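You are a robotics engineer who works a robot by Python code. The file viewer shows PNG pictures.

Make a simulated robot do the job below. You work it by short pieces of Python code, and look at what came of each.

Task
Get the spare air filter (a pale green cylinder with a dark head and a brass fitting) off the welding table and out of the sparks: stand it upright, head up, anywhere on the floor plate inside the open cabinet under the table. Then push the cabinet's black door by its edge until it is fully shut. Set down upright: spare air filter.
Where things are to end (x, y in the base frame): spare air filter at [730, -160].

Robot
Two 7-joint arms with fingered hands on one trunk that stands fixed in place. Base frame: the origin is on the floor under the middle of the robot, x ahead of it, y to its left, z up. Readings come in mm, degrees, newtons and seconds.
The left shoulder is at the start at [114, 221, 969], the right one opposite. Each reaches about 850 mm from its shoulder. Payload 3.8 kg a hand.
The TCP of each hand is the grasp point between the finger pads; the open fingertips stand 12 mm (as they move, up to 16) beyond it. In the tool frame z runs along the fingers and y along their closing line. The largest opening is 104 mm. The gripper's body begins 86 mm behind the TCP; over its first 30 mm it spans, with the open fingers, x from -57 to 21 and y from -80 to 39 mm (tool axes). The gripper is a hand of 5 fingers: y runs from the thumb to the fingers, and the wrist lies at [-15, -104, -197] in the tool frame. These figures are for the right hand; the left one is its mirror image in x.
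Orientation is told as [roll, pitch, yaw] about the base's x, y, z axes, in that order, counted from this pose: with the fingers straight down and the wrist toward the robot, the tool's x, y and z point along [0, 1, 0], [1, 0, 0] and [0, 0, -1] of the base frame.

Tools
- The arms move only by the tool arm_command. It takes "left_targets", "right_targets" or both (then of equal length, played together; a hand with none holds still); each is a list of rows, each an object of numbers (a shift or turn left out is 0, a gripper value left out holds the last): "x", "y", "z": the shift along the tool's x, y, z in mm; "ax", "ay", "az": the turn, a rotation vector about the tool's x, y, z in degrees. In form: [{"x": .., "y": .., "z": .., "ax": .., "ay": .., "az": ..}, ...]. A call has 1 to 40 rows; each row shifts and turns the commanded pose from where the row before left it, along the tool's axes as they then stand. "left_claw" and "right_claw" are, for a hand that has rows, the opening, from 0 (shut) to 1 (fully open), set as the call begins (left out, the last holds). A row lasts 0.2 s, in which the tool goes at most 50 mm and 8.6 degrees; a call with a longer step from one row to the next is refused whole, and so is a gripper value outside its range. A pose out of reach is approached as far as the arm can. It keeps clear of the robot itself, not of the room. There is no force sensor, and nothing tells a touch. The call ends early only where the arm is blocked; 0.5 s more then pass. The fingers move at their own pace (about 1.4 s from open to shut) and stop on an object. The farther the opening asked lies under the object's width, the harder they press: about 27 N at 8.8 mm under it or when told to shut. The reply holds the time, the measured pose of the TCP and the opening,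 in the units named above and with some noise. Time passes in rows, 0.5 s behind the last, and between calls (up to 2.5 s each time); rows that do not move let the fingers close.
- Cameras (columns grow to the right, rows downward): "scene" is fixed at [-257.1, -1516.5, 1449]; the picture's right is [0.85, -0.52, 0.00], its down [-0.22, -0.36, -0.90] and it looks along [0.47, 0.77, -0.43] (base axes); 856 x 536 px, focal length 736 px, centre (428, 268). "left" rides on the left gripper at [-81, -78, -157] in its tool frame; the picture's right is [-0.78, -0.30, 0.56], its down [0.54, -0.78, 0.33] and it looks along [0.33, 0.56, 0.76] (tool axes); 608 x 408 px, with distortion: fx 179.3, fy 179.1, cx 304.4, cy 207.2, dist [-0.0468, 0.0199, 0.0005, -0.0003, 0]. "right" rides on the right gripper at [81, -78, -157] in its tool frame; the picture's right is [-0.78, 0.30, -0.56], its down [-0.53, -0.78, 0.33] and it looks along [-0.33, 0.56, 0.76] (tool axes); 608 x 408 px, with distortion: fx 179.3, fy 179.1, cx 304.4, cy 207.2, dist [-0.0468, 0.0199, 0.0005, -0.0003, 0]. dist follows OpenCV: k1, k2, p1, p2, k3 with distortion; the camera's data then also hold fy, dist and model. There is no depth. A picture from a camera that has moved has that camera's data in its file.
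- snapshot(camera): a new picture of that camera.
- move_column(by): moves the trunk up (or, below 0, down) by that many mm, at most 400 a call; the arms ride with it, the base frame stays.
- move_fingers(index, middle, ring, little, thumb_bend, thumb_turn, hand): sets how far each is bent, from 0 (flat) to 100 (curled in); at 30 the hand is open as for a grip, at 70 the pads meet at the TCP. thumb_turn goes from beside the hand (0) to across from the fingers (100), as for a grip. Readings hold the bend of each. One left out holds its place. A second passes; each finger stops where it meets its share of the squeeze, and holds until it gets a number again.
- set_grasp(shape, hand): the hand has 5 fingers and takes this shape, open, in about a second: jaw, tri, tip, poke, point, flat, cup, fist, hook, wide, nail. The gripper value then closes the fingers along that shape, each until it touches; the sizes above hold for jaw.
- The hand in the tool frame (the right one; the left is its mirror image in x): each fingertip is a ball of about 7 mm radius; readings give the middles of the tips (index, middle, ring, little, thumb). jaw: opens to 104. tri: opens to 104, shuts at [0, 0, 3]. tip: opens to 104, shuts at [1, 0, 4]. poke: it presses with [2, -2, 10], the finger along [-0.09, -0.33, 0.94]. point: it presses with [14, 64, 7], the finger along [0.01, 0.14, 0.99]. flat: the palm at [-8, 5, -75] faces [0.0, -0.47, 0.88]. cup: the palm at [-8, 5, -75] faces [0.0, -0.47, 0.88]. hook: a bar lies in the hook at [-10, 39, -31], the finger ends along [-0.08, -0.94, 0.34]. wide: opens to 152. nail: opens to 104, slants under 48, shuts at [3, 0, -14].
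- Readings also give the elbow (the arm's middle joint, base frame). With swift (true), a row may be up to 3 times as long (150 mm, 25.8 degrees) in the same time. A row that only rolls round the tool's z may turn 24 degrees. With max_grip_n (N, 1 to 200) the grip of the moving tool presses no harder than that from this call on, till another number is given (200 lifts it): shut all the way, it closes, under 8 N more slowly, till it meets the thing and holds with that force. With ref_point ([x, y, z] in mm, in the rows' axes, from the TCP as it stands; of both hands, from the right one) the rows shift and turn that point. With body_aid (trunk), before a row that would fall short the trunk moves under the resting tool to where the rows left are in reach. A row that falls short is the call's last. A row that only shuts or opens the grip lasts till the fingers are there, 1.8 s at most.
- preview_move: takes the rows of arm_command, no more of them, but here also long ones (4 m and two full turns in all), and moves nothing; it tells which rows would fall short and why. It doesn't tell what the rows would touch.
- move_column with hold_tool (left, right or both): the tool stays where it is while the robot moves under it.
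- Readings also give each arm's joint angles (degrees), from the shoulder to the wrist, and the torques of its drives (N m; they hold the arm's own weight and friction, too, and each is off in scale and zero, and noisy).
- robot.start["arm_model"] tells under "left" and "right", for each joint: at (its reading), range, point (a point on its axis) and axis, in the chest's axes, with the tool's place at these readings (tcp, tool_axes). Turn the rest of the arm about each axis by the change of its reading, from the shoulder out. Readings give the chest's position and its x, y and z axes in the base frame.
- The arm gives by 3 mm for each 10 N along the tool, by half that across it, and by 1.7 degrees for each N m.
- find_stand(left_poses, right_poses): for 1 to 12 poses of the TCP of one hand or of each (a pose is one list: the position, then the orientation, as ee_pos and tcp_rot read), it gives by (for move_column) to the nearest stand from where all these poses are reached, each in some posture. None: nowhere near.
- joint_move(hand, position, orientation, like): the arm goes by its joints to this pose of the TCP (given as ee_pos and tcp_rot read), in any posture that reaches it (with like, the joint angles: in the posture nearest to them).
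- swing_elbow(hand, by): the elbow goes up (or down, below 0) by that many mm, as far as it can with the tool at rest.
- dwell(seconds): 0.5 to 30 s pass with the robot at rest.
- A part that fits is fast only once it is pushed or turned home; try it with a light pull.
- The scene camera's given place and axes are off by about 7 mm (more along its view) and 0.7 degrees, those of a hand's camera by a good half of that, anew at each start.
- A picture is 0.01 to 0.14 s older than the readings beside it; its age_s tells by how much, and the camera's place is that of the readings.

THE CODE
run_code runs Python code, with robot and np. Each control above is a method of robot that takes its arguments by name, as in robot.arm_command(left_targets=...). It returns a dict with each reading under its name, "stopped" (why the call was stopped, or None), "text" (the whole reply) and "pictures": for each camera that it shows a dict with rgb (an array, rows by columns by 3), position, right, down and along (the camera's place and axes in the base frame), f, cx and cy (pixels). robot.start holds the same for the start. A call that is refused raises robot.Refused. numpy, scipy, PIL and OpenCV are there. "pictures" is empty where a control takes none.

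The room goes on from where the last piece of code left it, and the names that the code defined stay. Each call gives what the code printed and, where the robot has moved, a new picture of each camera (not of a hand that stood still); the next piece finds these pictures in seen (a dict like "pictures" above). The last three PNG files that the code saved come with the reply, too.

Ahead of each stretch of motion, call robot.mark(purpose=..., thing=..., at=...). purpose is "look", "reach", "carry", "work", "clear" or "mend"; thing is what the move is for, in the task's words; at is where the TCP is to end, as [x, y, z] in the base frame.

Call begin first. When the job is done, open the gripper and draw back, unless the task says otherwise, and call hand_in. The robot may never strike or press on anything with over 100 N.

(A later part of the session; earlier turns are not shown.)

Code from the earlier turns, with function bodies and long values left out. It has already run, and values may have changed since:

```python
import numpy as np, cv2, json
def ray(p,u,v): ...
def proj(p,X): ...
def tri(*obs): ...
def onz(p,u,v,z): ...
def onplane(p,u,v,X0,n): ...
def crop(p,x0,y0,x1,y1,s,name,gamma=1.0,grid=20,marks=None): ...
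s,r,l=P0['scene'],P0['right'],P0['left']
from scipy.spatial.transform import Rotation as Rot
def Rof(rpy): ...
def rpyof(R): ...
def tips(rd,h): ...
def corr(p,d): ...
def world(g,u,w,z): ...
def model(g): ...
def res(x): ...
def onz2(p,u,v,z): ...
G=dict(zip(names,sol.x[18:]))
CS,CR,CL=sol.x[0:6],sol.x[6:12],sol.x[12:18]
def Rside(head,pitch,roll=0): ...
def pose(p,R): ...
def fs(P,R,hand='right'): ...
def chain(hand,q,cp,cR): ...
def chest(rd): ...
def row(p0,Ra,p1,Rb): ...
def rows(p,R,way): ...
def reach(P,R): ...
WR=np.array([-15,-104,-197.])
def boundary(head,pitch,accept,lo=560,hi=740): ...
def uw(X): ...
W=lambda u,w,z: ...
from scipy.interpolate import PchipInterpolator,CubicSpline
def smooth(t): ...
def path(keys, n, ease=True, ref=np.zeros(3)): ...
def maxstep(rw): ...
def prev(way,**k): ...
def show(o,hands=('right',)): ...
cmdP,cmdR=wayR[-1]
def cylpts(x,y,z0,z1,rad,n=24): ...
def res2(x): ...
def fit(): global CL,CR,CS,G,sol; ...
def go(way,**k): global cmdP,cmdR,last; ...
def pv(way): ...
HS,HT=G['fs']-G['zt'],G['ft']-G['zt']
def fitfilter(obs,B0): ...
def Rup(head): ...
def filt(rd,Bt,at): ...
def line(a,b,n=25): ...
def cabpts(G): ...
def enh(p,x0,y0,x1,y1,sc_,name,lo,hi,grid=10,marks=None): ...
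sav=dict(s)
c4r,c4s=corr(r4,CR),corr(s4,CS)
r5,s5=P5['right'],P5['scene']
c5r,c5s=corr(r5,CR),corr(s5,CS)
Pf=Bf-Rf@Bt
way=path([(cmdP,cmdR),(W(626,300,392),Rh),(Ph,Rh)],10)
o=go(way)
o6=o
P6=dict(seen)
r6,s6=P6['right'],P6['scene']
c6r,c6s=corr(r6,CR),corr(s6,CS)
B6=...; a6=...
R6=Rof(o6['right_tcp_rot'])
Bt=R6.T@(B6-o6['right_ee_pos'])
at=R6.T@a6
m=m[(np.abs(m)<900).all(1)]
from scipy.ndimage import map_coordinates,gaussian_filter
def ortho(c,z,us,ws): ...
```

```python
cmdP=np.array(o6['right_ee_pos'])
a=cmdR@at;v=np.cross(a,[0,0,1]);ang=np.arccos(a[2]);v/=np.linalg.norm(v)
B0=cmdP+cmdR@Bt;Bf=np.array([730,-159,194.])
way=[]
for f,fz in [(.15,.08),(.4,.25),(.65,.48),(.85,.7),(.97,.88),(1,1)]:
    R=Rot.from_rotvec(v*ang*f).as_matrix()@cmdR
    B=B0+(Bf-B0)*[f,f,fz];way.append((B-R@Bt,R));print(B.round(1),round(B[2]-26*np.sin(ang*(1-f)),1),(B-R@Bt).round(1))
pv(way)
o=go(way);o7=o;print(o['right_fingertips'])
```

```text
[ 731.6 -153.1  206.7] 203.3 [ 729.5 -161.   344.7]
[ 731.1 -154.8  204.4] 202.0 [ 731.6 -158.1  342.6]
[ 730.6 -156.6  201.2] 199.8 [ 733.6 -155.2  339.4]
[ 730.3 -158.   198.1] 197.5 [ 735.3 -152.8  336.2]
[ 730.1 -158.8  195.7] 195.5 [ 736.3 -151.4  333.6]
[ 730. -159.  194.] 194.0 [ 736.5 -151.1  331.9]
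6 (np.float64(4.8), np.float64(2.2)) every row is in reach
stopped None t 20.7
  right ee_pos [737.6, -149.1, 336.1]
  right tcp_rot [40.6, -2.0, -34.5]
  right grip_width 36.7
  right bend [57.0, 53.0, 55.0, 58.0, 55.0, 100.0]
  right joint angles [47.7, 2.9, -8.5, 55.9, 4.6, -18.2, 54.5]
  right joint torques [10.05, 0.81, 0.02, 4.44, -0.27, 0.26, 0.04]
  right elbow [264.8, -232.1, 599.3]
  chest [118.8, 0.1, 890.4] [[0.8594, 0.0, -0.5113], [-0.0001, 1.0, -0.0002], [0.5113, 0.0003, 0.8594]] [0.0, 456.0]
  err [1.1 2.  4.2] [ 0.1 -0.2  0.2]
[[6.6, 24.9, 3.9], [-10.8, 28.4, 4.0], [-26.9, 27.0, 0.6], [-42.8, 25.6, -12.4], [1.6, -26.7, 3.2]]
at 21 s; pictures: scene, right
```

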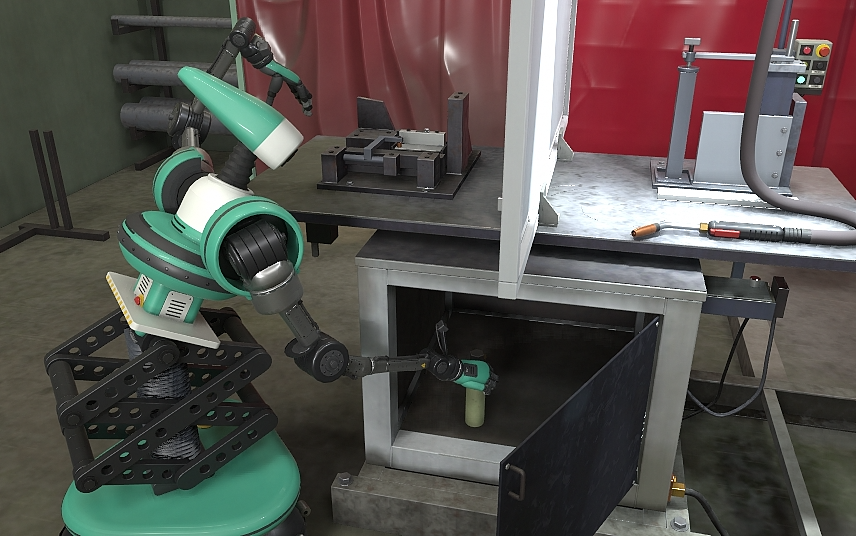

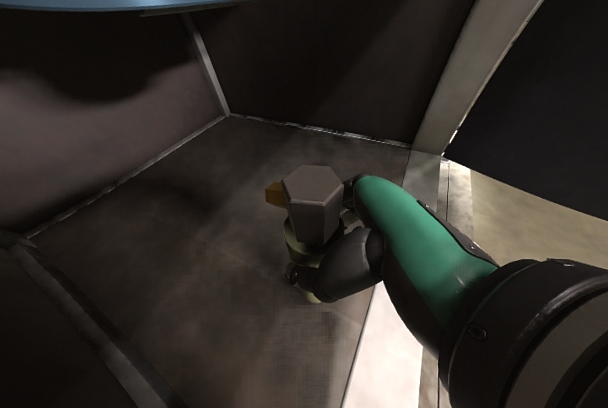

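```python
P7=dict(seen);r7,s7=P7['right'],P7['scene'];c7r,c7s=corr(r7,CR),corr(s7,CS)
enh(r7,240,150,380,320,6,'a.png',5,90,10,proj(c7r,filt(o7,Bt,at)))
enh(s7,430,335,520,445,9,'b.png',5,120,10,proj(c7s,filt(o7,Bt,at)))
R7=Rof(o7['right_tcp_rot']);print(np.array(o7['right_ee_pos'])+R7@Bt,R7@at)
```

```text
[ 731.51351078 -156.88234277  198.21454169] [-0.00295036 -0.00110971  0.99999503]
at 21 s; pictures: a.png, b.png
```

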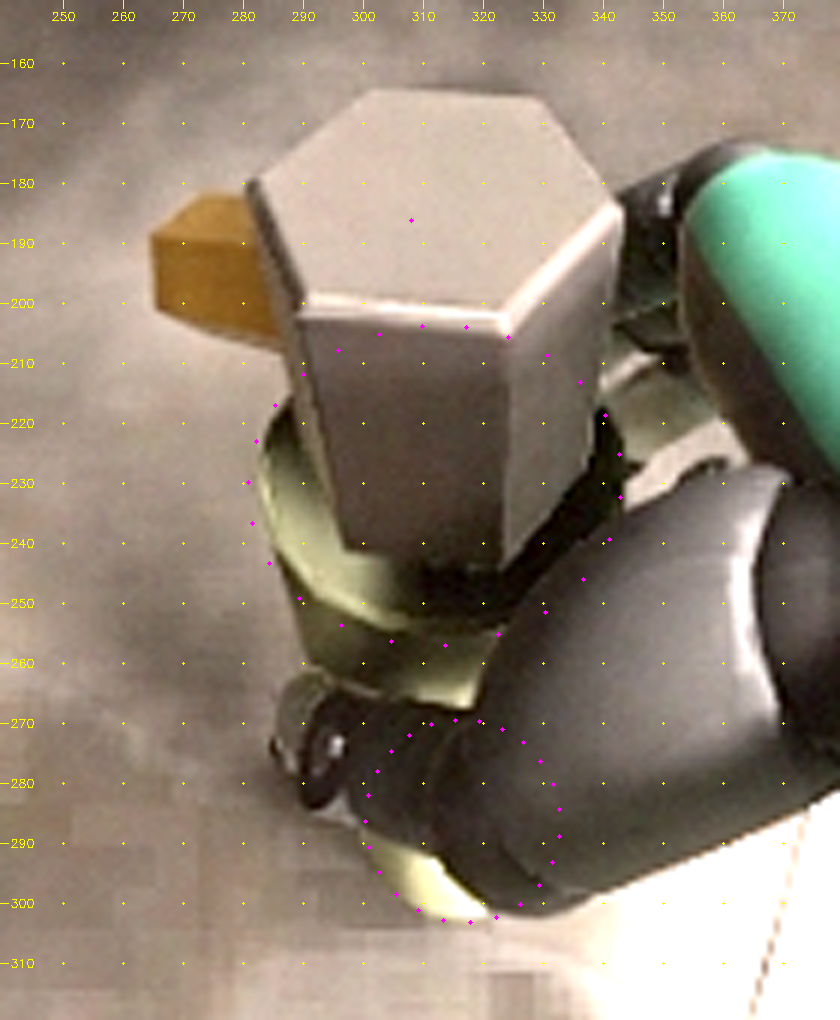

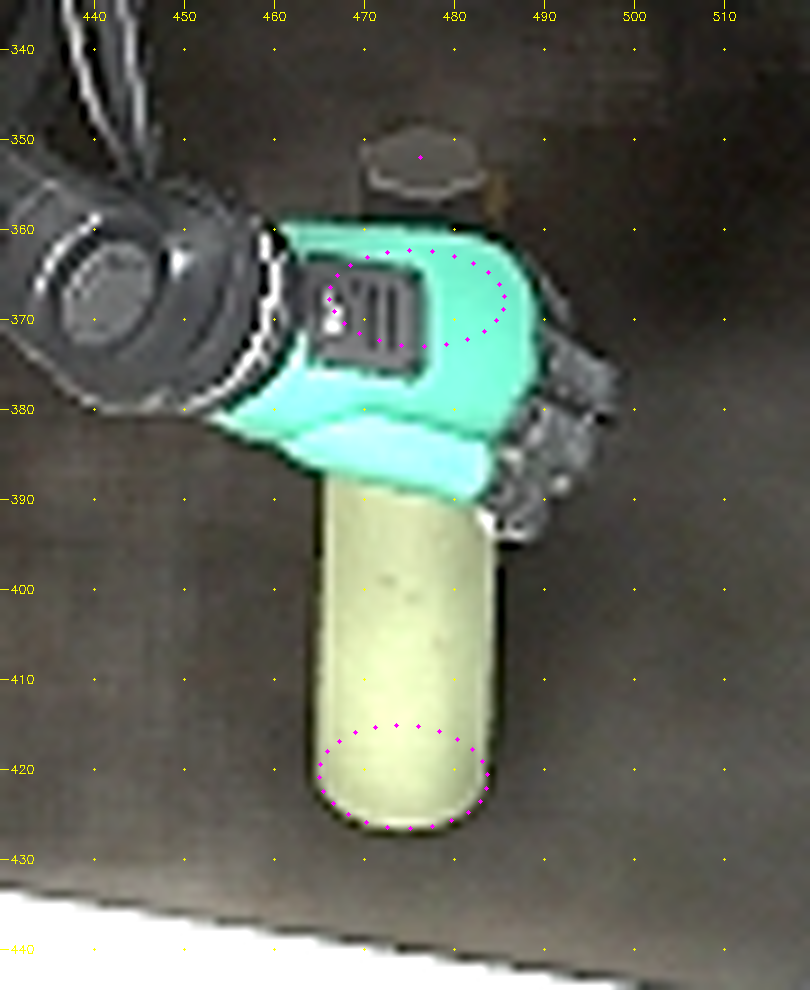

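```python
sc=corr(s,CS)
def door(th,g=None):
    g=g or G;H=world(g,g['hu'],g['hw'],0);a=np.radians(g['yaw']+180+th)
    d=np.array([np.cos(a),np.sin(a),0]);n=np.array([np.sin(a),-np.cos(a),0])  # d hinge->edge, n inward
    return H,d,n
H,d,n=door(G['ang']);print(H,d,n,H+d*G['L'])
for uv in [(510,465.5),(509,492),(507,466),(502,463),(656.5,323.5)]:
    X=onplane(sc,*uv,H-3*n,n);print(uv,X,'r',round((X-H)@d))
def doorpts(th):
    H,d,n=door(th);a,b=H+[0,0,G['zD0']],H+[0,0,G['zD']];e=d*G['L']
    return np.vstack([line(a,a+e,40),line(b,b+e,40),line(a,b),line(a+e,b+e)])
def vis(c,X):
    X=np.array(X);D=X-c['position'];k=(D@c['along'])/np.linalg.norm(D,axis=1)>.35
    return proj(c,X[k])
enh(r5,320,0,608,290,4,'a.png',5,120,20,vis(c5r,doorpts(G['ang'])))
enh(r7,380,0,608,240,5,'b.png',5,120,20,vis(c7r,doorpts(G['ang'])))
enh(sav,600,390,690,520,8,'c.png',5,160,10,vis(sc,doorpts(G['ang'])))
```

```text
[ 918.82218144 -570.97300545    0.        ] [-0.94061137 -0.33948527  0.        ] [-0.33948527  0.94061137  0.        ] [ 336.84471919 -781.02019917    0.        ]
(510, 465.5) [ 360.8 -775.5  648.1] r 594
(509, 492) [ 362.4 -775.   591.6] r 593
(507, 466) [ 352.1 -778.7  653.1] r 604
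(502, 463) [ 337.4 -784.   669.5] r 619
(656.5, 323.5) [ 907.7 -578.2  656.5] r 13
at 21 s; pictures: a.png, b.png, c.png
```

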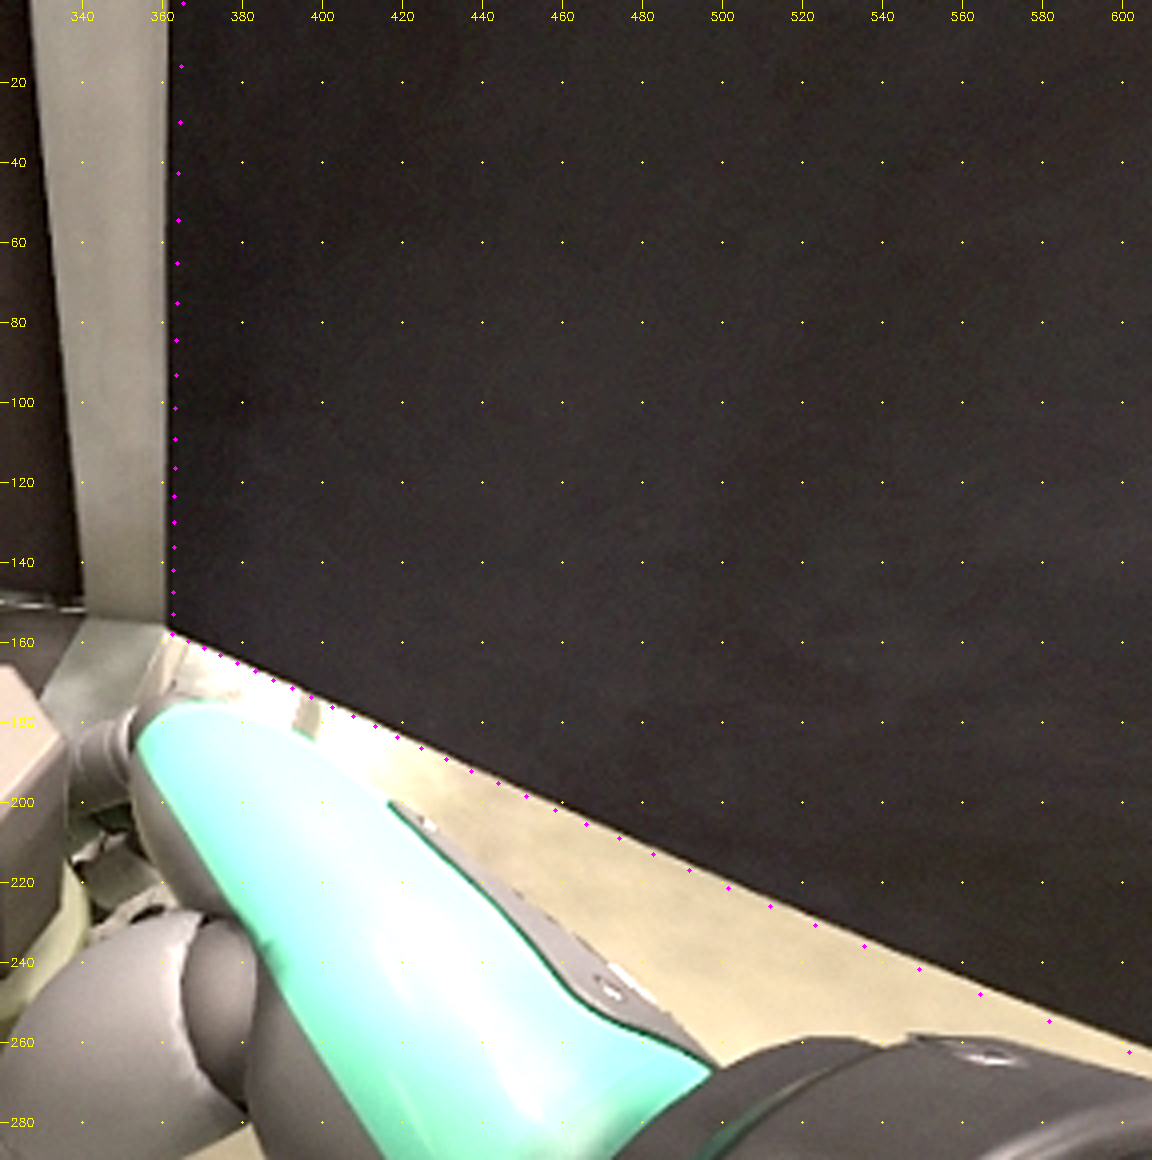

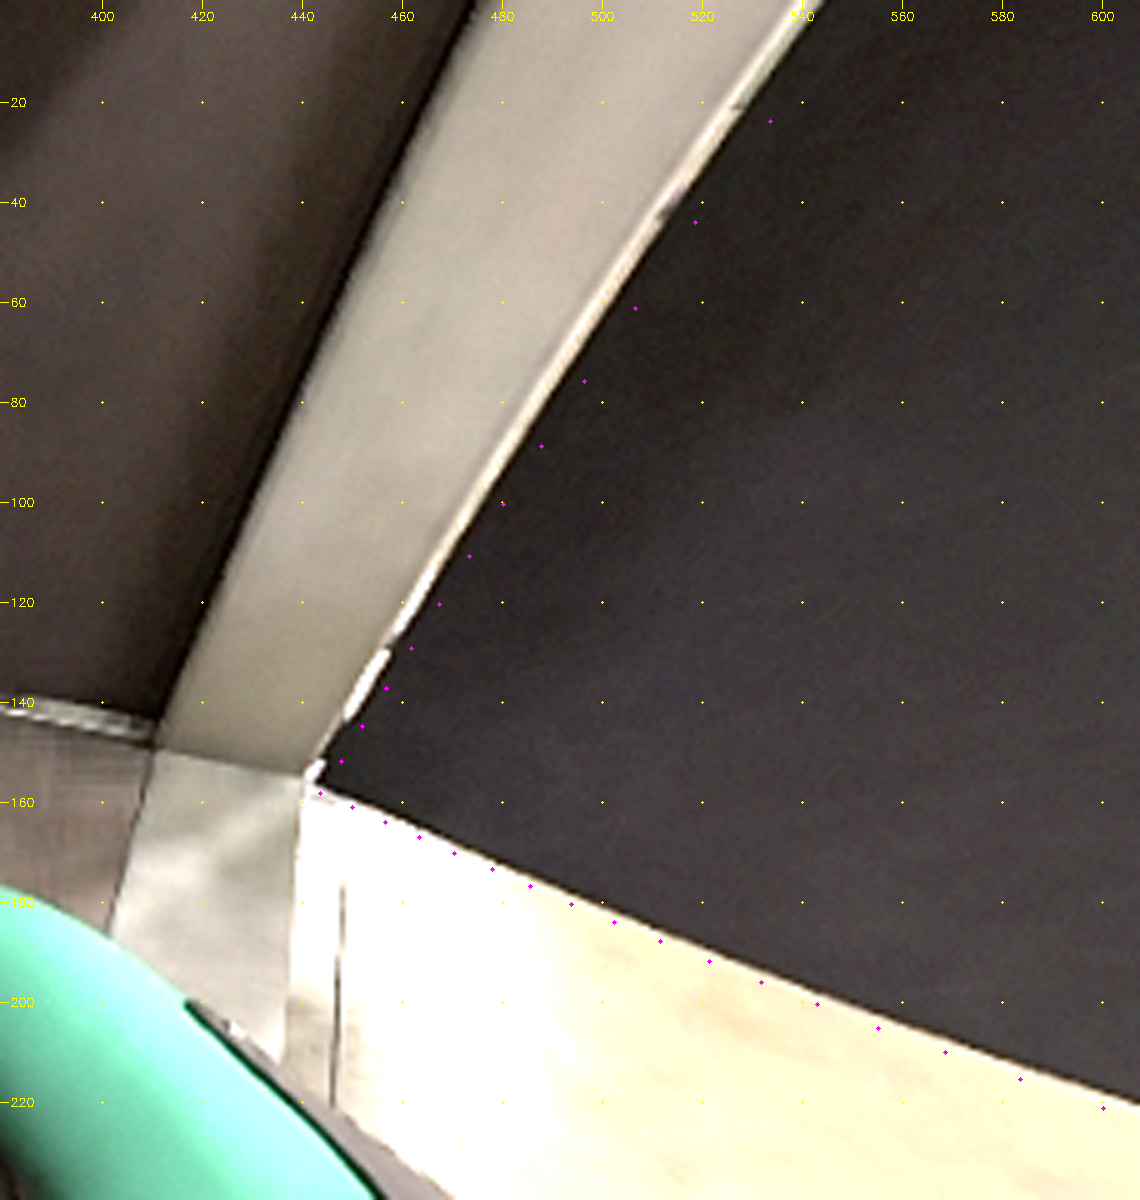

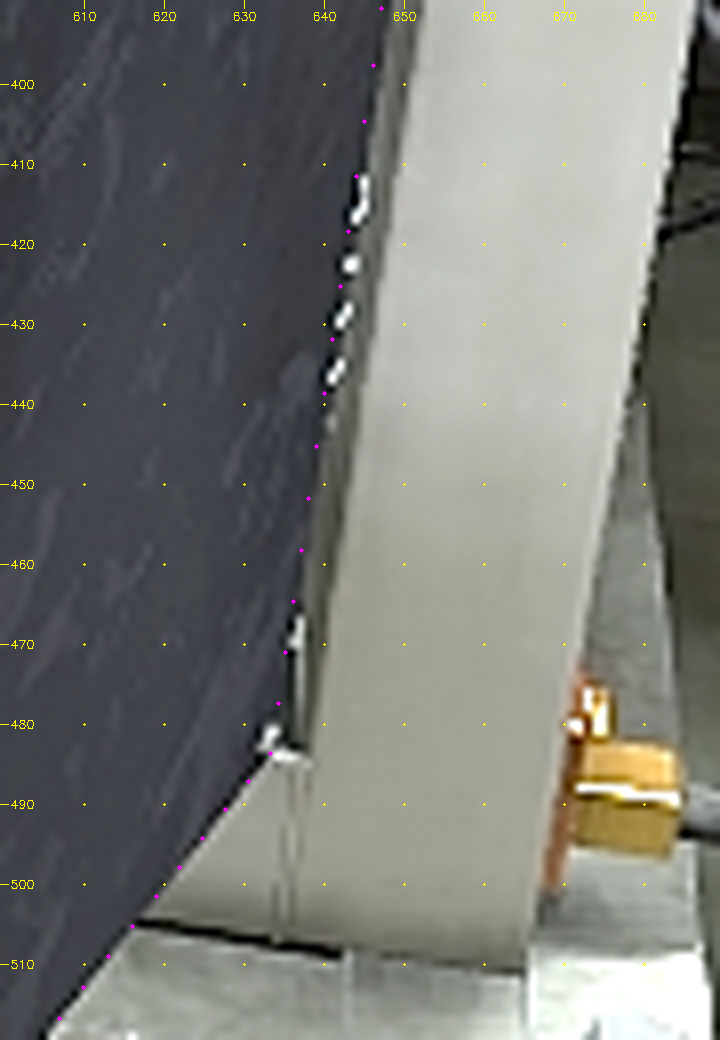

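```python
G['hw']=246.
TT=np.array([0,59,4.])
def dpose(th,rad,out,head,pitch=25,z=520):
    H,d,n=door(th);R=Rside(head,pitch);return H+d*rad-n*out+[0,0,z]-R@TT,R
HP=np.array([[6,59,4],[-11,59,4],[-28,60,0],[-43,57,-19],[0,-60,2],[15,66,-35],[-45,66,-45],[15,40,-70],[-50,40,-80],[0,-55,-40],[0,-45,-90],[81,-78,-157],[-15,-104,-197],[-15,-50,-130]],float)
def doordist(p,R,th):
    H,d,n=door(th);X=p+HP@R.T-H;a=X@d;b=X@n;dz=np.maximum(X[:,2]-G['zD'],0)
    D=np.sqrt((a-np.clip(a,0,G['L']))**2+b**2+dz**2);return round(D.min()),int(D.argmin())
th0=G['ang']
Pw,Rw=dpose(th0,665,25,18)
hz=np.array([np.cos(np.radians(55)),np.sin(np.radians(55)),0])
P_a=cmdP-hz*85+[0,0,45]
keys=[(cmdP,cmdR),(P_a,cmdR),(np.array([520,-400,445.]),Rside(48,40)),(np.array([345,-610,500.]),Rside(30,30)),(Pw,Rw)]
wayO=path(keys,24);pv(wayO)
sh=np.array([151,-221,870.])
for p,R in wayO: print(p.round(),uw(p),'wrist',(p+R@WR).round(),round(np.linalg.norm(p+R@WR-sh)),doordist(p,R,th0))
hd=PchipInterpolator([0,20,35,50,th0],[62,63,58,46,28])
wayP=[dpose(th0,630,24,22),dpose(th0,600,19,26)]+[dpose(t,590,10,float(hd(t))) for t in np.linspace(th0,0,14)]
pv(wayO+wayP)
for (p,R),t in zip(wayP[2:],np.linspace(th0,0,14)): print(round(t),p.round(),'wrist',(p+R@WR).round(),round(np.linalg.norm(p+R@WR-sh)),doordist(p,R,t),'thumb',uw(p+R@HP[4]))
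```

```text
24 (np.float64(43.0), np.float64(3.1)) every row is in reach
[ 728. -164.  340.] [632. 397. 340.] wrist [ 560. -216.  477.] 567 (356, 6)
[ 718. -179.  351.] [635. 379. 351.] wrist [ 549. -231.  488.] 552 (345, 6)
[ 705. -197.  363.] [639. 357. 363.] wrist [ 537. -250.  500.] 535 (332, 6)
[ 690. -218.  375.] [643. 332. 375.] wrist [ 521. -270.  512.] 518 (318, 6)
[ 672. -240.  388.] [646. 303. 388.] wrist [ 503. -293.  523.] 499 (303, 6)
[ 651. -265.  399.] [649. 272. 399.] wrist [ 481. -318.  533.] 481 (287, 6)
[ 628. -291.  410.] [650. 237. 410.] wrist [ 456. -345.  541.] 465 (271, 6)
[ 603. -318.  420.] [651. 200. 420.] wrist [ 428. -372.  548.] 451 (254, 6)
[ 575. -346.  429.] [651. 160. 429.] wrist [ 397. -399.  553.] 439 (238, 6)
[ 546. -374.  437.] [651. 120. 437.] wrist [ 365. -427.  557.] 431 (221, 6)
[ 516. -404.  446.] [651.  78. 446.] wrist [ 331. -453.  561.] 427 (205, 6)
[ 487. -433.  455.] [650.  36. 455.] wrist [ 297. -478.  565.] 425 (188, 6)
[ 457. -463.  464.] [651.  -6. 464.] wrist [ 264. -502.  569.] 427 (171, 6)
[ 429. -494.  473.] [652. -47. 473.] wrist [ 232. -525.  573.] 433 (154, 6)
[ 403. -524.  481.] [656. -88. 481.] wrist [ 203. -548.  577.] 442 (136, 6)
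[ 379. -555.  489.] [ 661. -126.  489.] wrist [ 177. -570.  581.] 454 (117, 6)
[ 359. -587.  495.] [ 668. -163.  495.] wrist [ 154. -592.  584.] 469 (97, 6)
[ 341. -618.  501.] [ 677. -198.  501.] wrist [ 134. -614.  586.] 486 (76, 6)
[ 326. -648.  506.] [ 688. -229.  506.] wrist [ 119. -636.  588.] 503 (58, 6)
[ 314. -677.  511.] [ 700. -258.  511.] wrist [ 106. -657.  589.] 521 (38, 5)
[ 304. -703.  514.] [ 711. -284.  514.] wrist [  95. -677.  590.] 538 (25, 0)
[ 295. -727.  517.] [ 722. -307.  517.] wrist [  87. -694.  590.] 554 (17, 0)
[ 288. -747.  520.] [ 731. -327.  520.] wrist [  80. -709.  591.] 567 (34, 0)
[ 282. -763.  522.] [ 738. -342.  522.] wrist [  74. -721.  591.] 578 (50, 0)
40 (np.float64(51.8), np.float64(6.8)) every row is in reach
65 [ 339. -728.  522.] wrist [ 126. -723.  591.] 575 (10, 0) thumb [ 697. -258.  521.]
60 [ 317. -684.  522.] wrist [ 105. -704.  591.] 559 (9, 0) thumb [ 648. -249.  521.]
55 [ 300. -638.  522.] wrist [  92. -681.  591.] 541 (9, 0) thumb [ 603. -235.  521.]
50 [ 289. -591.  522.] wrist [  86. -653.  591.] 518 (8, 0) thumb [ 562. -215.  521.]
45 [ 283. -544.  522.] wrist [  86. -622.  591.] 493 (8, 0) thumb [ 524. -190.  521.]
40 [ 282. -496.  522.] wrist [  91. -588.  591.] 465 (8, 0) thumb [ 490. -162.  521.]
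35 [ 286. -448.  522.] wrist [ 100. -550.  591.] 434 (8, 0) thumb [ 460. -128.  521.]
30 [ 295. -400.  522.] wrist [ 114. -509.  591.] 403 (8, 0) thumb [433. -89. 521.]
25 [ 309. -353.  522.] wrist [ 131. -468.  591.] 373 (7, 0) thumb [410. -48. 521.]
20 [ 328. -306.  522.] wrist [ 151. -423.  591.] 344 (7, 0) thumb [390.  -2. 521.]
15 [ 350. -260.  522.] wrist [ 174. -377.  591.] 320 (7, 0) thumb [374.  46. 521.]
10 [ 377. -216.  522.] wrist [ 200. -333.  591.] 304 (7, 0) thumb [362.  96. 521.]
5 [ 408. -174.  522.] wrist [ 230. -291.  591.] 298 (8, 0) thumb [354. 148. 521.]
0 [ 442. -135.  522.] wrist [ 263. -250.  591.] 302 (8, 0) thumb [351. 200. 521.]
at 21 s; pictures: scene
```

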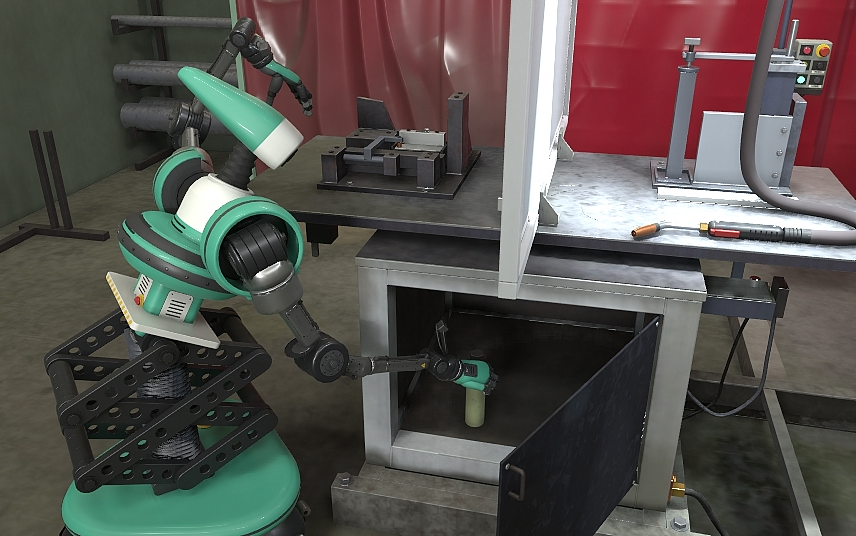

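```python
keys=[(cmdP,cmdR),(P_a,cmdR),(np.array([505,-390,445.]),Rside(48,40)),(np.array([325,-580,500.]),Rside(30,30)),dpose(th0,672,-40,20),dpose(th0,658,25,20)]
wayO=path(keys,24);pv(wayO);print([doordist(p,R,th0) for p,R in wayO[-10:]])
robot.mark(purpose='clear',thing='spare air filter',at=[float(v) for v in P_a.round()])
o=go([(cmdP,cmdR)],right_claw=1.0);o8=o
```

```text
24 (np.float64(45.3), np.float64(3.8)) every row is in reach
[(147, 6), (129, 6), (112, 6), (100, 5), (89, 0), (76, 0), (65, 0), (52, 0), (44, 0), (44, 0)]
stopped None t 25.8
  right ee_pos [736.5, -150.9, 332.1]
  right tcp_rot [40.5, -1.7, -34.6]
  right grip_width 96.5
  right bend [31.0, 30.0, 30.0, 32.0, 35.0, 97.0]
  right joint angles [47.7, 2.8, -8.5, 55.4, 4.5, -17.9, 54.5]
  right joint torques [12.91, -0.12, -0.73, 5.98, -0.04, 1.12, 0.1]
  right elbow [264.8, -232.1, 599.3]
  chest [119.2, 0.0, 890.2] [[0.8591, 0.0, -0.5119], [0.0, 1.0, -0.0001], [0.5119, 0.0001, 0.8591]] [0.0, 456.0]
  err [-0.   0.2  0.2] [0.2 0.1 0.1]
at 26 s; pictures: scene, right
```

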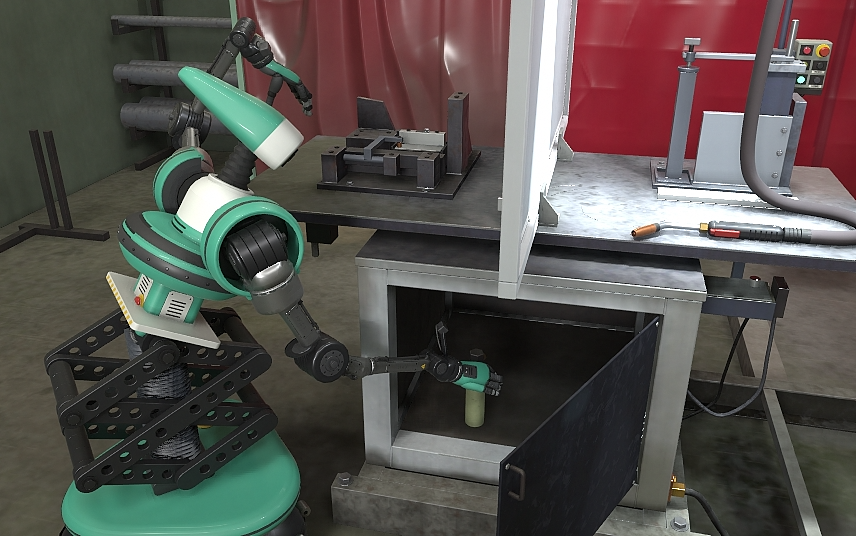

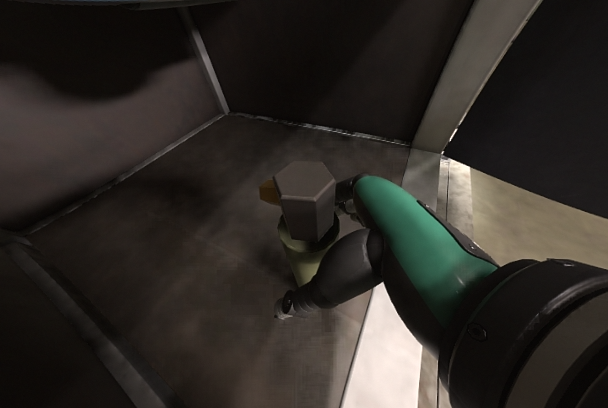

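```python
robot.mark(purpose='reach',thing="cabinet's black door",at=[float(v) for v in wayO[-1][0].round()])
o=go(wayO);o9=o
```

```text
stopped None t 31.1
  right ee_pos [287.3, -760.8, 523.8]
  right tcp_rot [65.1, 0.2, -70.2]
  right grip_width 96.5
  right bend [31.0, 30.0, 30.0, 31.0, 35.0, 97.0]
  right joint angles [-42.3, 58.4, 29.0, 53.8, 34.0, 49.2, 125.6]
  right joint torques [-2.89, 4.2, 4.64, -2.48, 0.71, 0.73, 0.05]
  right elbow [23.6, -478.1, 802.2]
  chest [118.7, -0.3, 889.8] [[0.8584, -0.0001, -0.513], [0.0001, 1.0, 0.0], [0.513, -0.0001, 0.8584]] [0.0, 456.0]
  err [0.4 0.7 2.1] [ 0.2 -0.  -0.2]
at 31 s; pictures: scene, right
```

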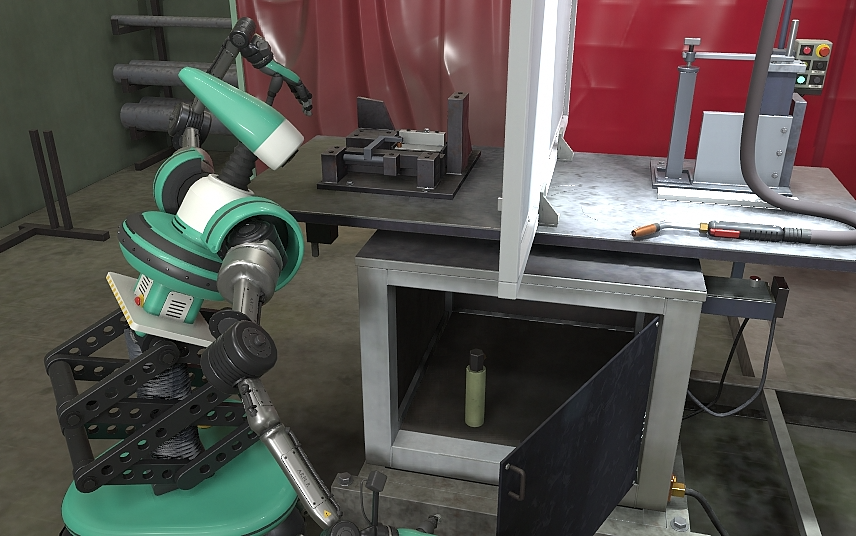

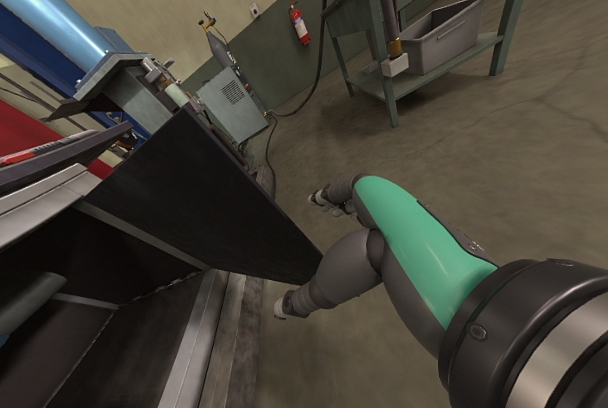

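```python
P9=dict(seen);r9,s9=P9['right'],P9['scene'];c9r,c9s=corr(r9,CR),corr(s9,CS)
enh(r9,60,80,360,330,4,'a.png',5,140,20,vis(c9r,doorpts(G['ang'])))
enh(r9,160,85,220,140,14,'c.png',5,160,10,vis(c9r,doorpts(G['ang'])))
enh(s9,430,335,520,445,9,'b.png',5,140,10,proj(c9s,np.vstack([cylpts(731,-157,198,198+HS,26),[[731,-157,198+HT]]])))
```

```text
at 31 s; pictures: a.png, c.png, b.png
```

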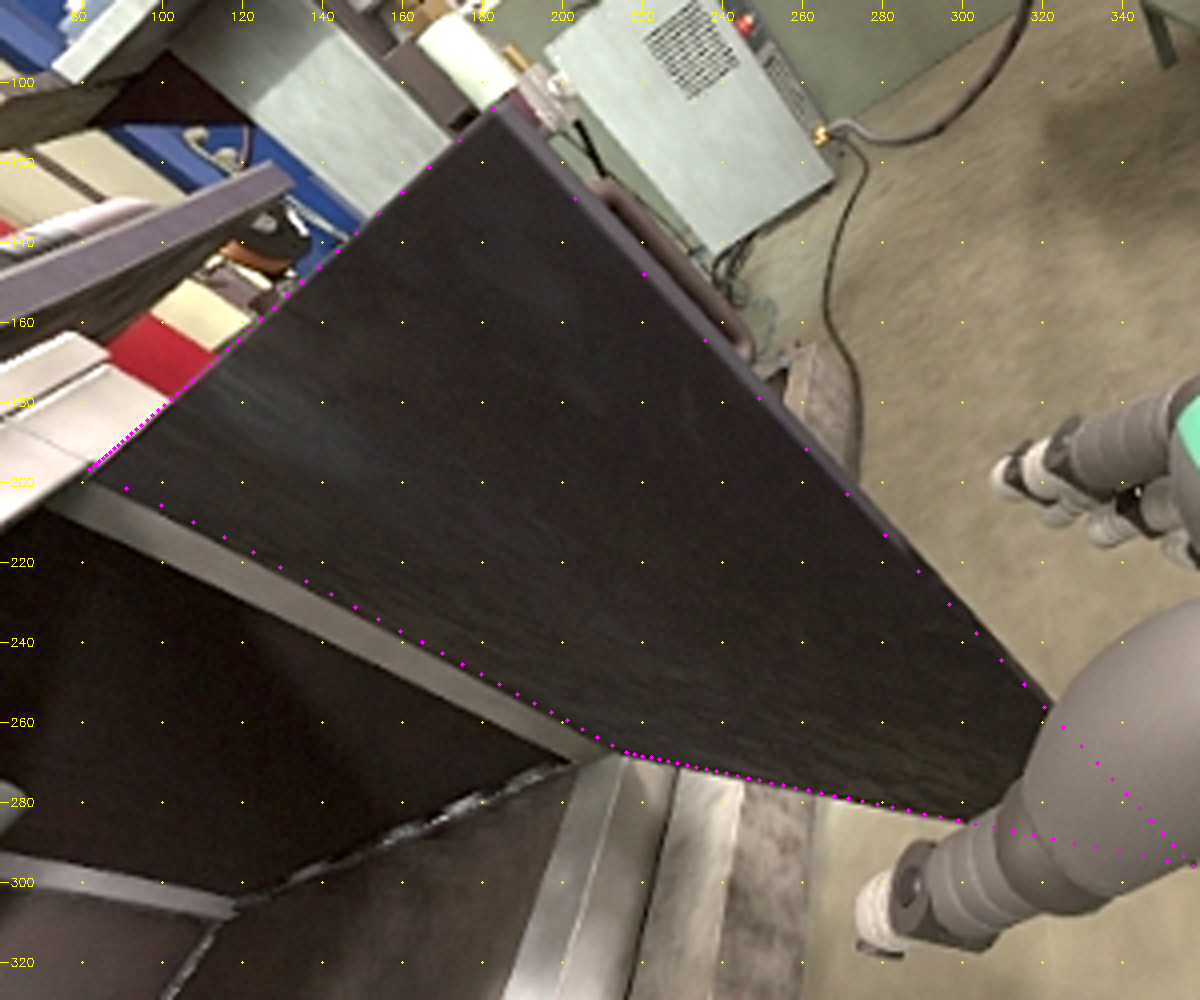

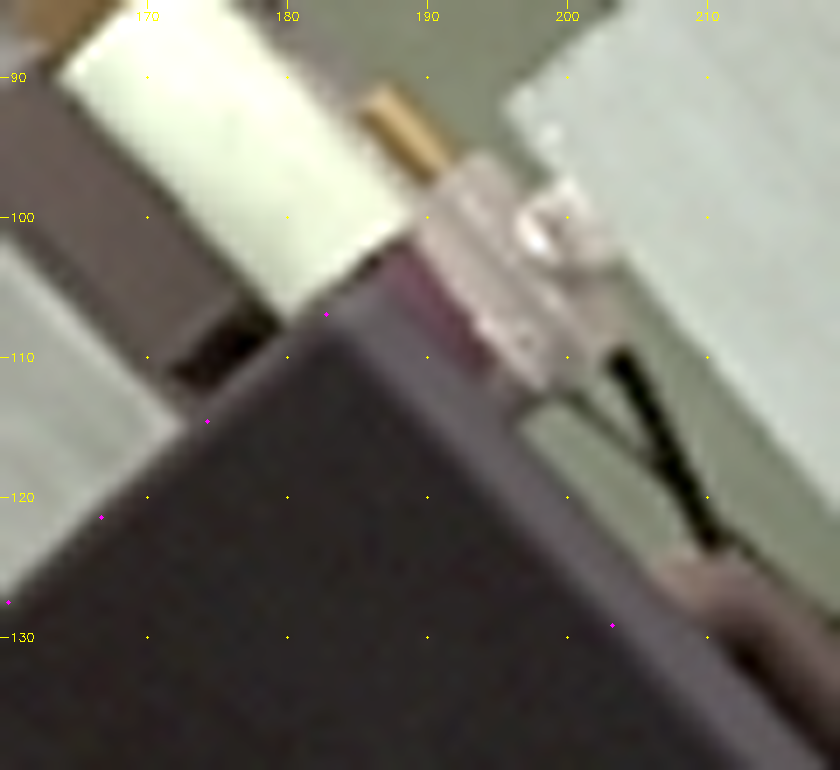

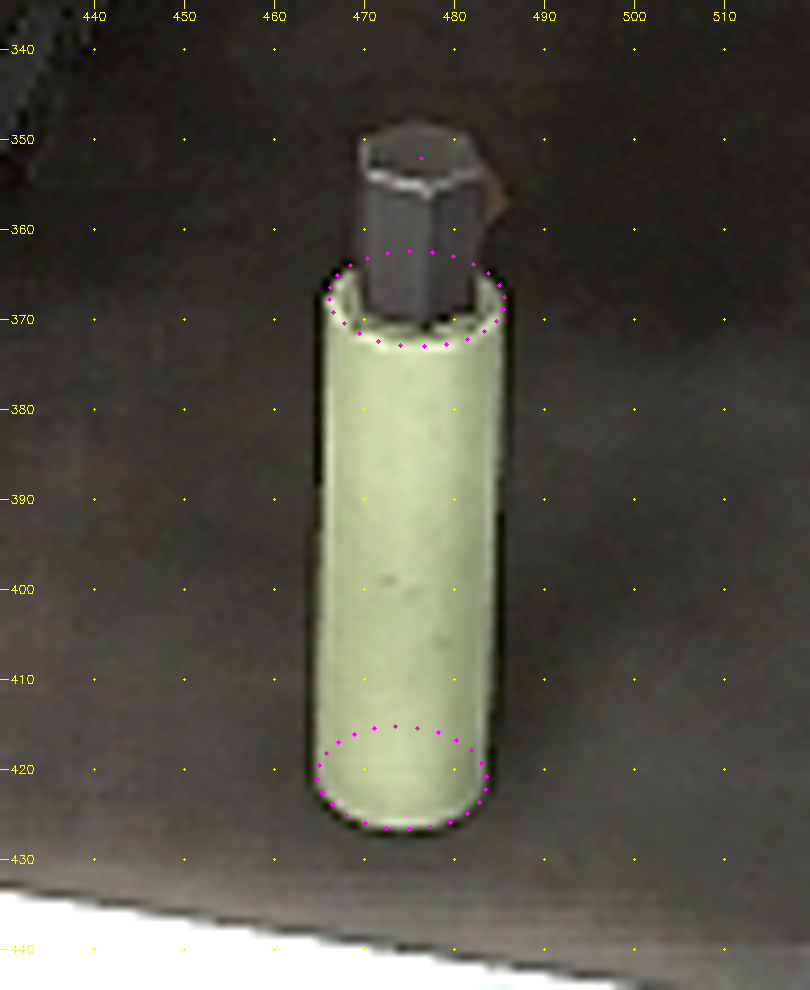

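```python
hd=PchipInterpolator([0,20,35,50,th0],[60,62,58,46,28])
wayP=[dpose(th0,645,25,21),dpose(th0,624,24,23),dpose(th0,604,21,25.5),dpose(th0,593,14,27.5)]
N=30;t=np.arange(1,N+1)/N;t=0.3*t+0.7*smooth(t);ths=th0+(1.2-th0)*t
wayP+=[dpose(x,590,10,float(hd(x))) for x in ths]
pv(wayP);print(ths.round(1))
robot.mark(purpose='work',thing="cabinet's black door",at=[float(v) for v in dpose(0,590,10,60)[0].round()])
o=go(wayP);o10=o;print([uw(x) for x in tips(o,'right')])
```

```text
34 (np.float64(28.3), np.float64(2.5)) every row is in reach
[63.9 62.8 61.5 60.  58.2 56.3 54.1 51.8 49.4 46.8 44.2 41.4 38.6 35.8
 32.9 30.1 27.3 24.5 21.7 19.1 16.5 14.1 11.8  9.6  7.7  5.9  4.3  3.
  2.   1.2]
stopped None t 40.4
  right ee_pos [434.8, -141.9, 523.5]
  right tcp_rot [64.8, 0.2, -29.6]
  right grip_width 97.1
  right bend [30.0, 30.0, 30.0, 31.0, 35.0, 97.0]
  right joint angles [-24.5, 31.2, -2.3, 135.7, -11.7, -6.9, 102.4]
  right joint torques [-1.02, 2.3, 0.97, 6.58, -0.13, 1.04, 0.1]
  right elbow [-35.4, -369.8, 701.9]
  chest [119.4, 0.3, 886.5] [[0.8558, 0.0, -0.5173], [0.0, 1.0, 0.0], [0.5173, 0.0, 0.8558]] [0.0, 456.0]
  err [0.8 1.  1.8] [-0.1  0.3  0.1]
[array([463., 226., 527.]), array([466., 221., 512.]), array([469., 211., 499.]), array([471., 187., 492.]), array([350., 191., 523.])]
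at 40 s; pictures: scene, right
```

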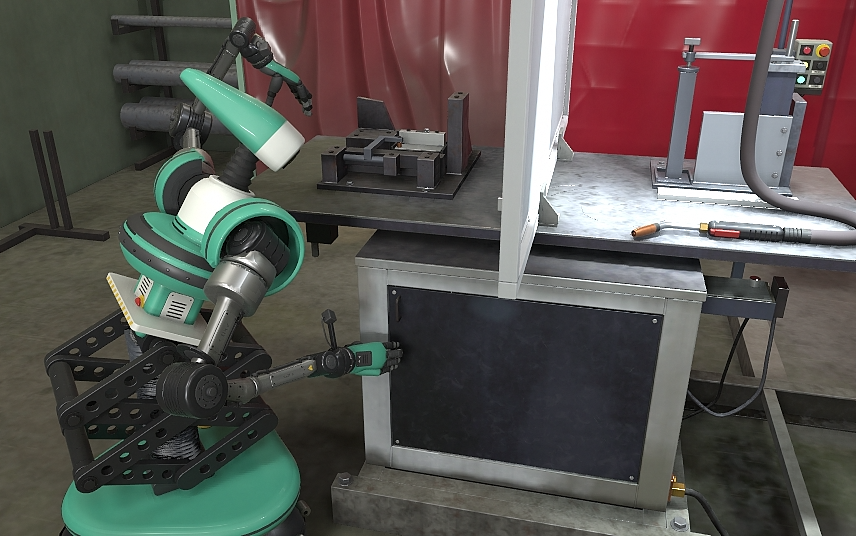

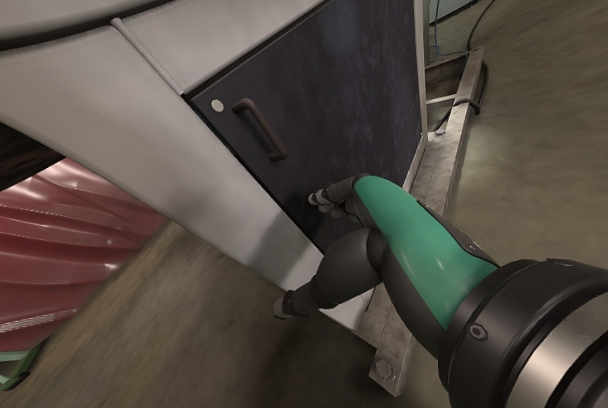

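```python
P10=dict(seen);r10,s10=P10['right'],P10['scene'];c10r,c10s=corr(r10,CR),corr(s10,CS)
def framepts():
    g=G;c=[W(g['uL'],g['wF'],g['zS']),W(g['uL'],g['wF'],g['zO']),W(g['uR'],g['wF'],g['zO']),W(g['uR'],g['wF'],g['zS'])]
    return np.vstack([line(c[i],c[(i+1)%4],40) for i in range(4)])
enh(r10,160,50,350,270,6,'a.png',0,140,10,vis(c10r,framepts()))
enh(s10,370,270,430,330,16,'b.png',0,160,10,vis(c10s,framepts()))
enh(s10,375,410,435,470,16,'c.png',0,160,10,vis(c10s,framepts()))
print(uw(c10r['position']))
```

```text
[365.  87. 659.]
at 40 s; pictures: a.png, b.png, c.png
```

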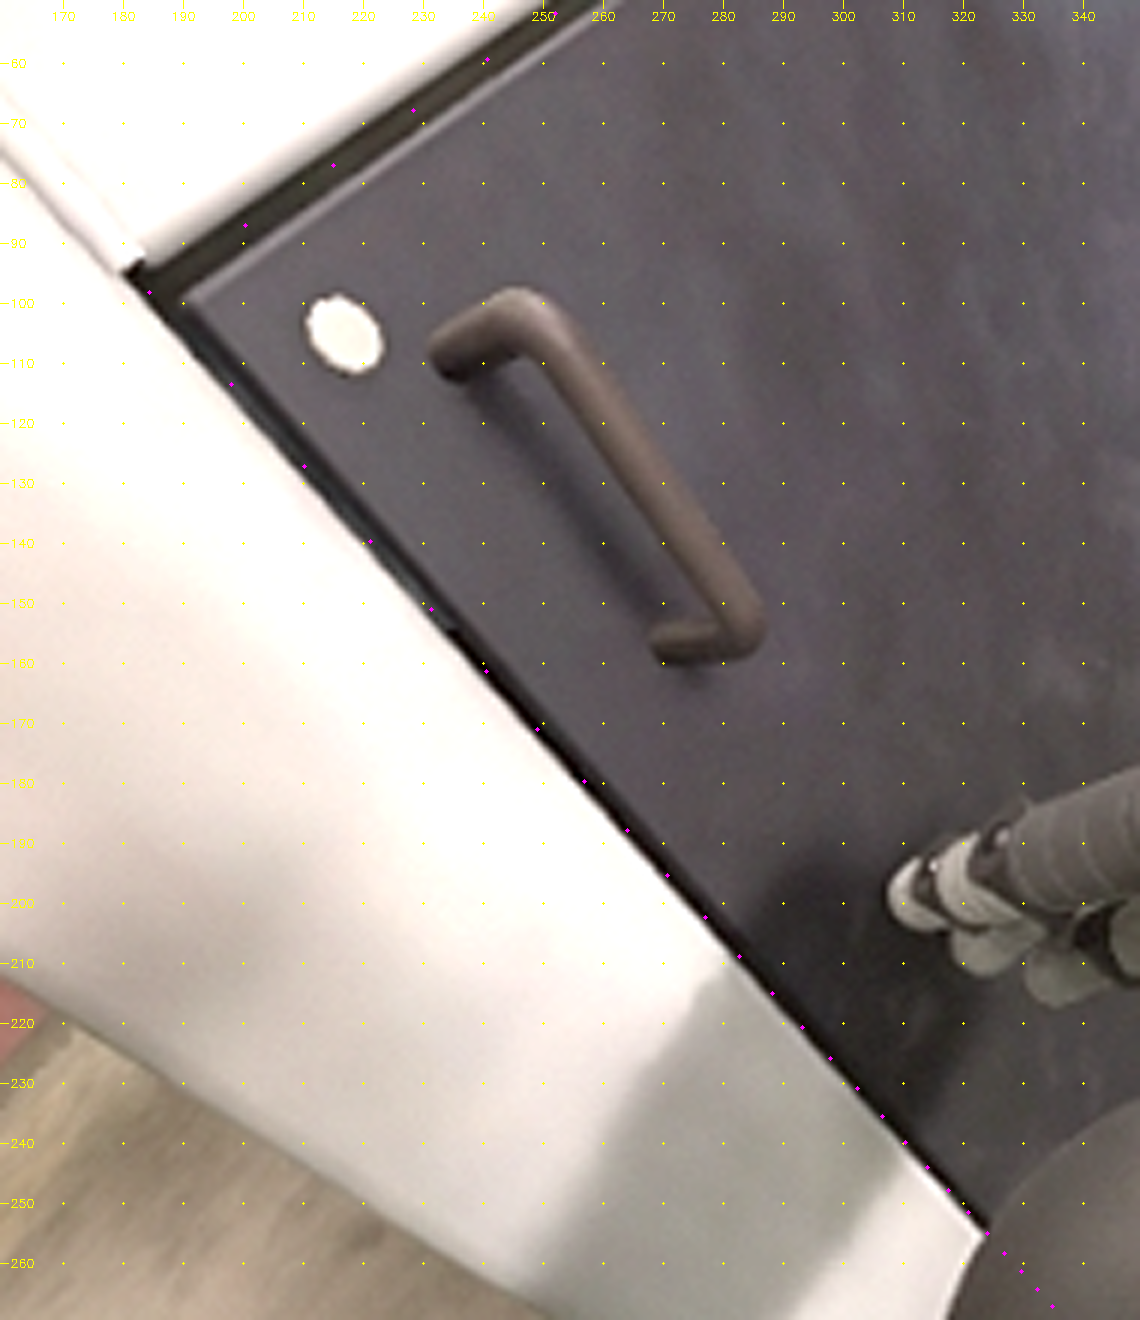

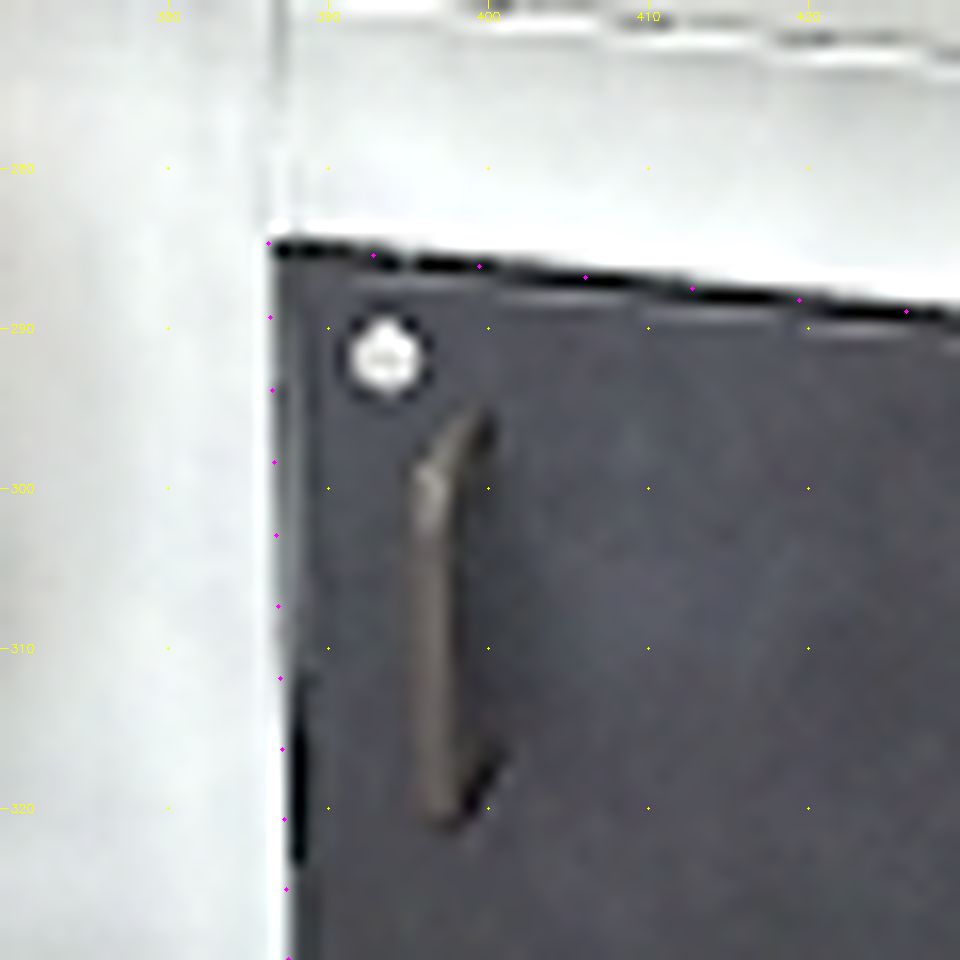

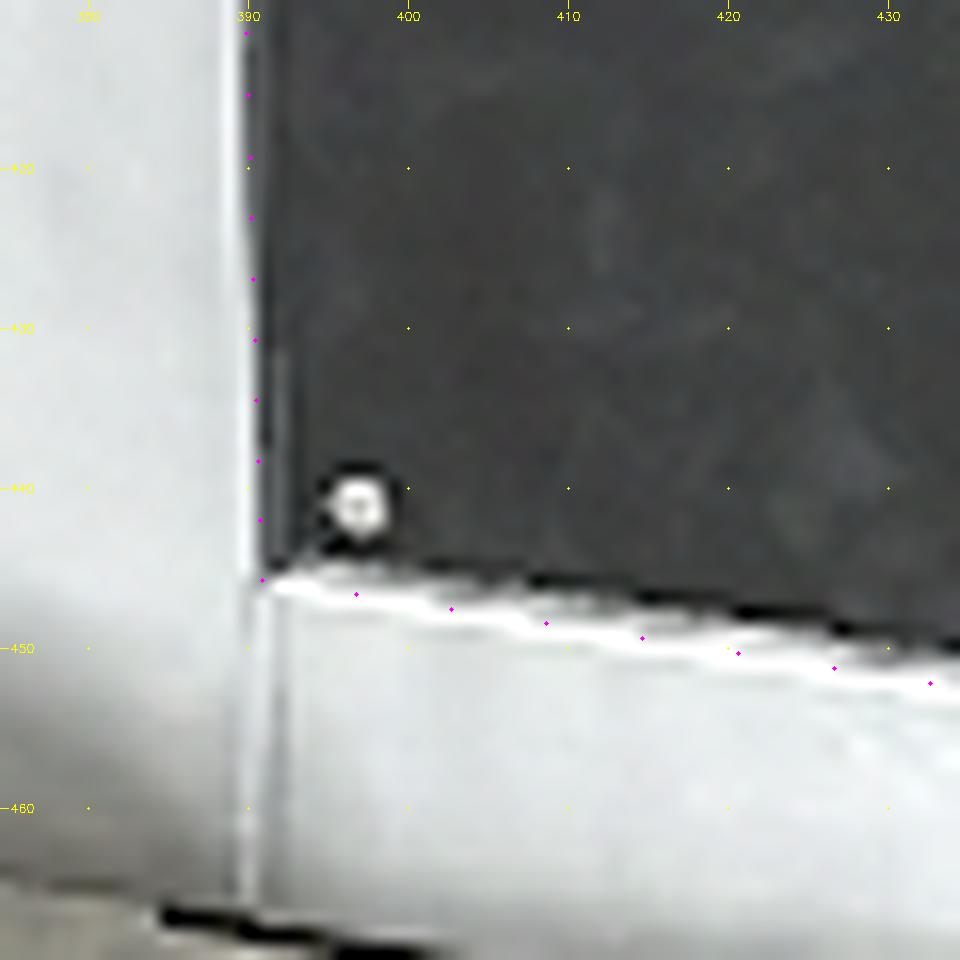

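```python
for n_,a_,b_ in [('screw TL',(217,105),(393.6,291.8)),('door corner',(190.5,99),(388.5,286.5)),('frame corner',(181,94),(386.5,284.5)),('handle foot',(272,157),(400,317.5))]:
    X,e=tri((c10r,*a_),(c10s,*b_));print(n_,uw(X),e)
enh(s10,625,295,685,355,16,'b.png',0,160,10,vis(c10s,framepts()))
enh(s10,605,450,665,510,16,'c.png',0,160,10,vis(c10s,framepts()))
enh(r10,380,0,480,220,5,'a.png',0,140,10,vis(c10r,framepts()))
```

```text
screw TL [451. 249. 655.] [0.5, 0.5]
door corner [438. 251. 667.] [1.3, 1.3]
frame corner [434. 249. 673.] [1.0, 1.0]
handle foot [465. 251. 587.] [1.4, 1.4]
at 40 s; pictures: b.png, c.png, a.png
```

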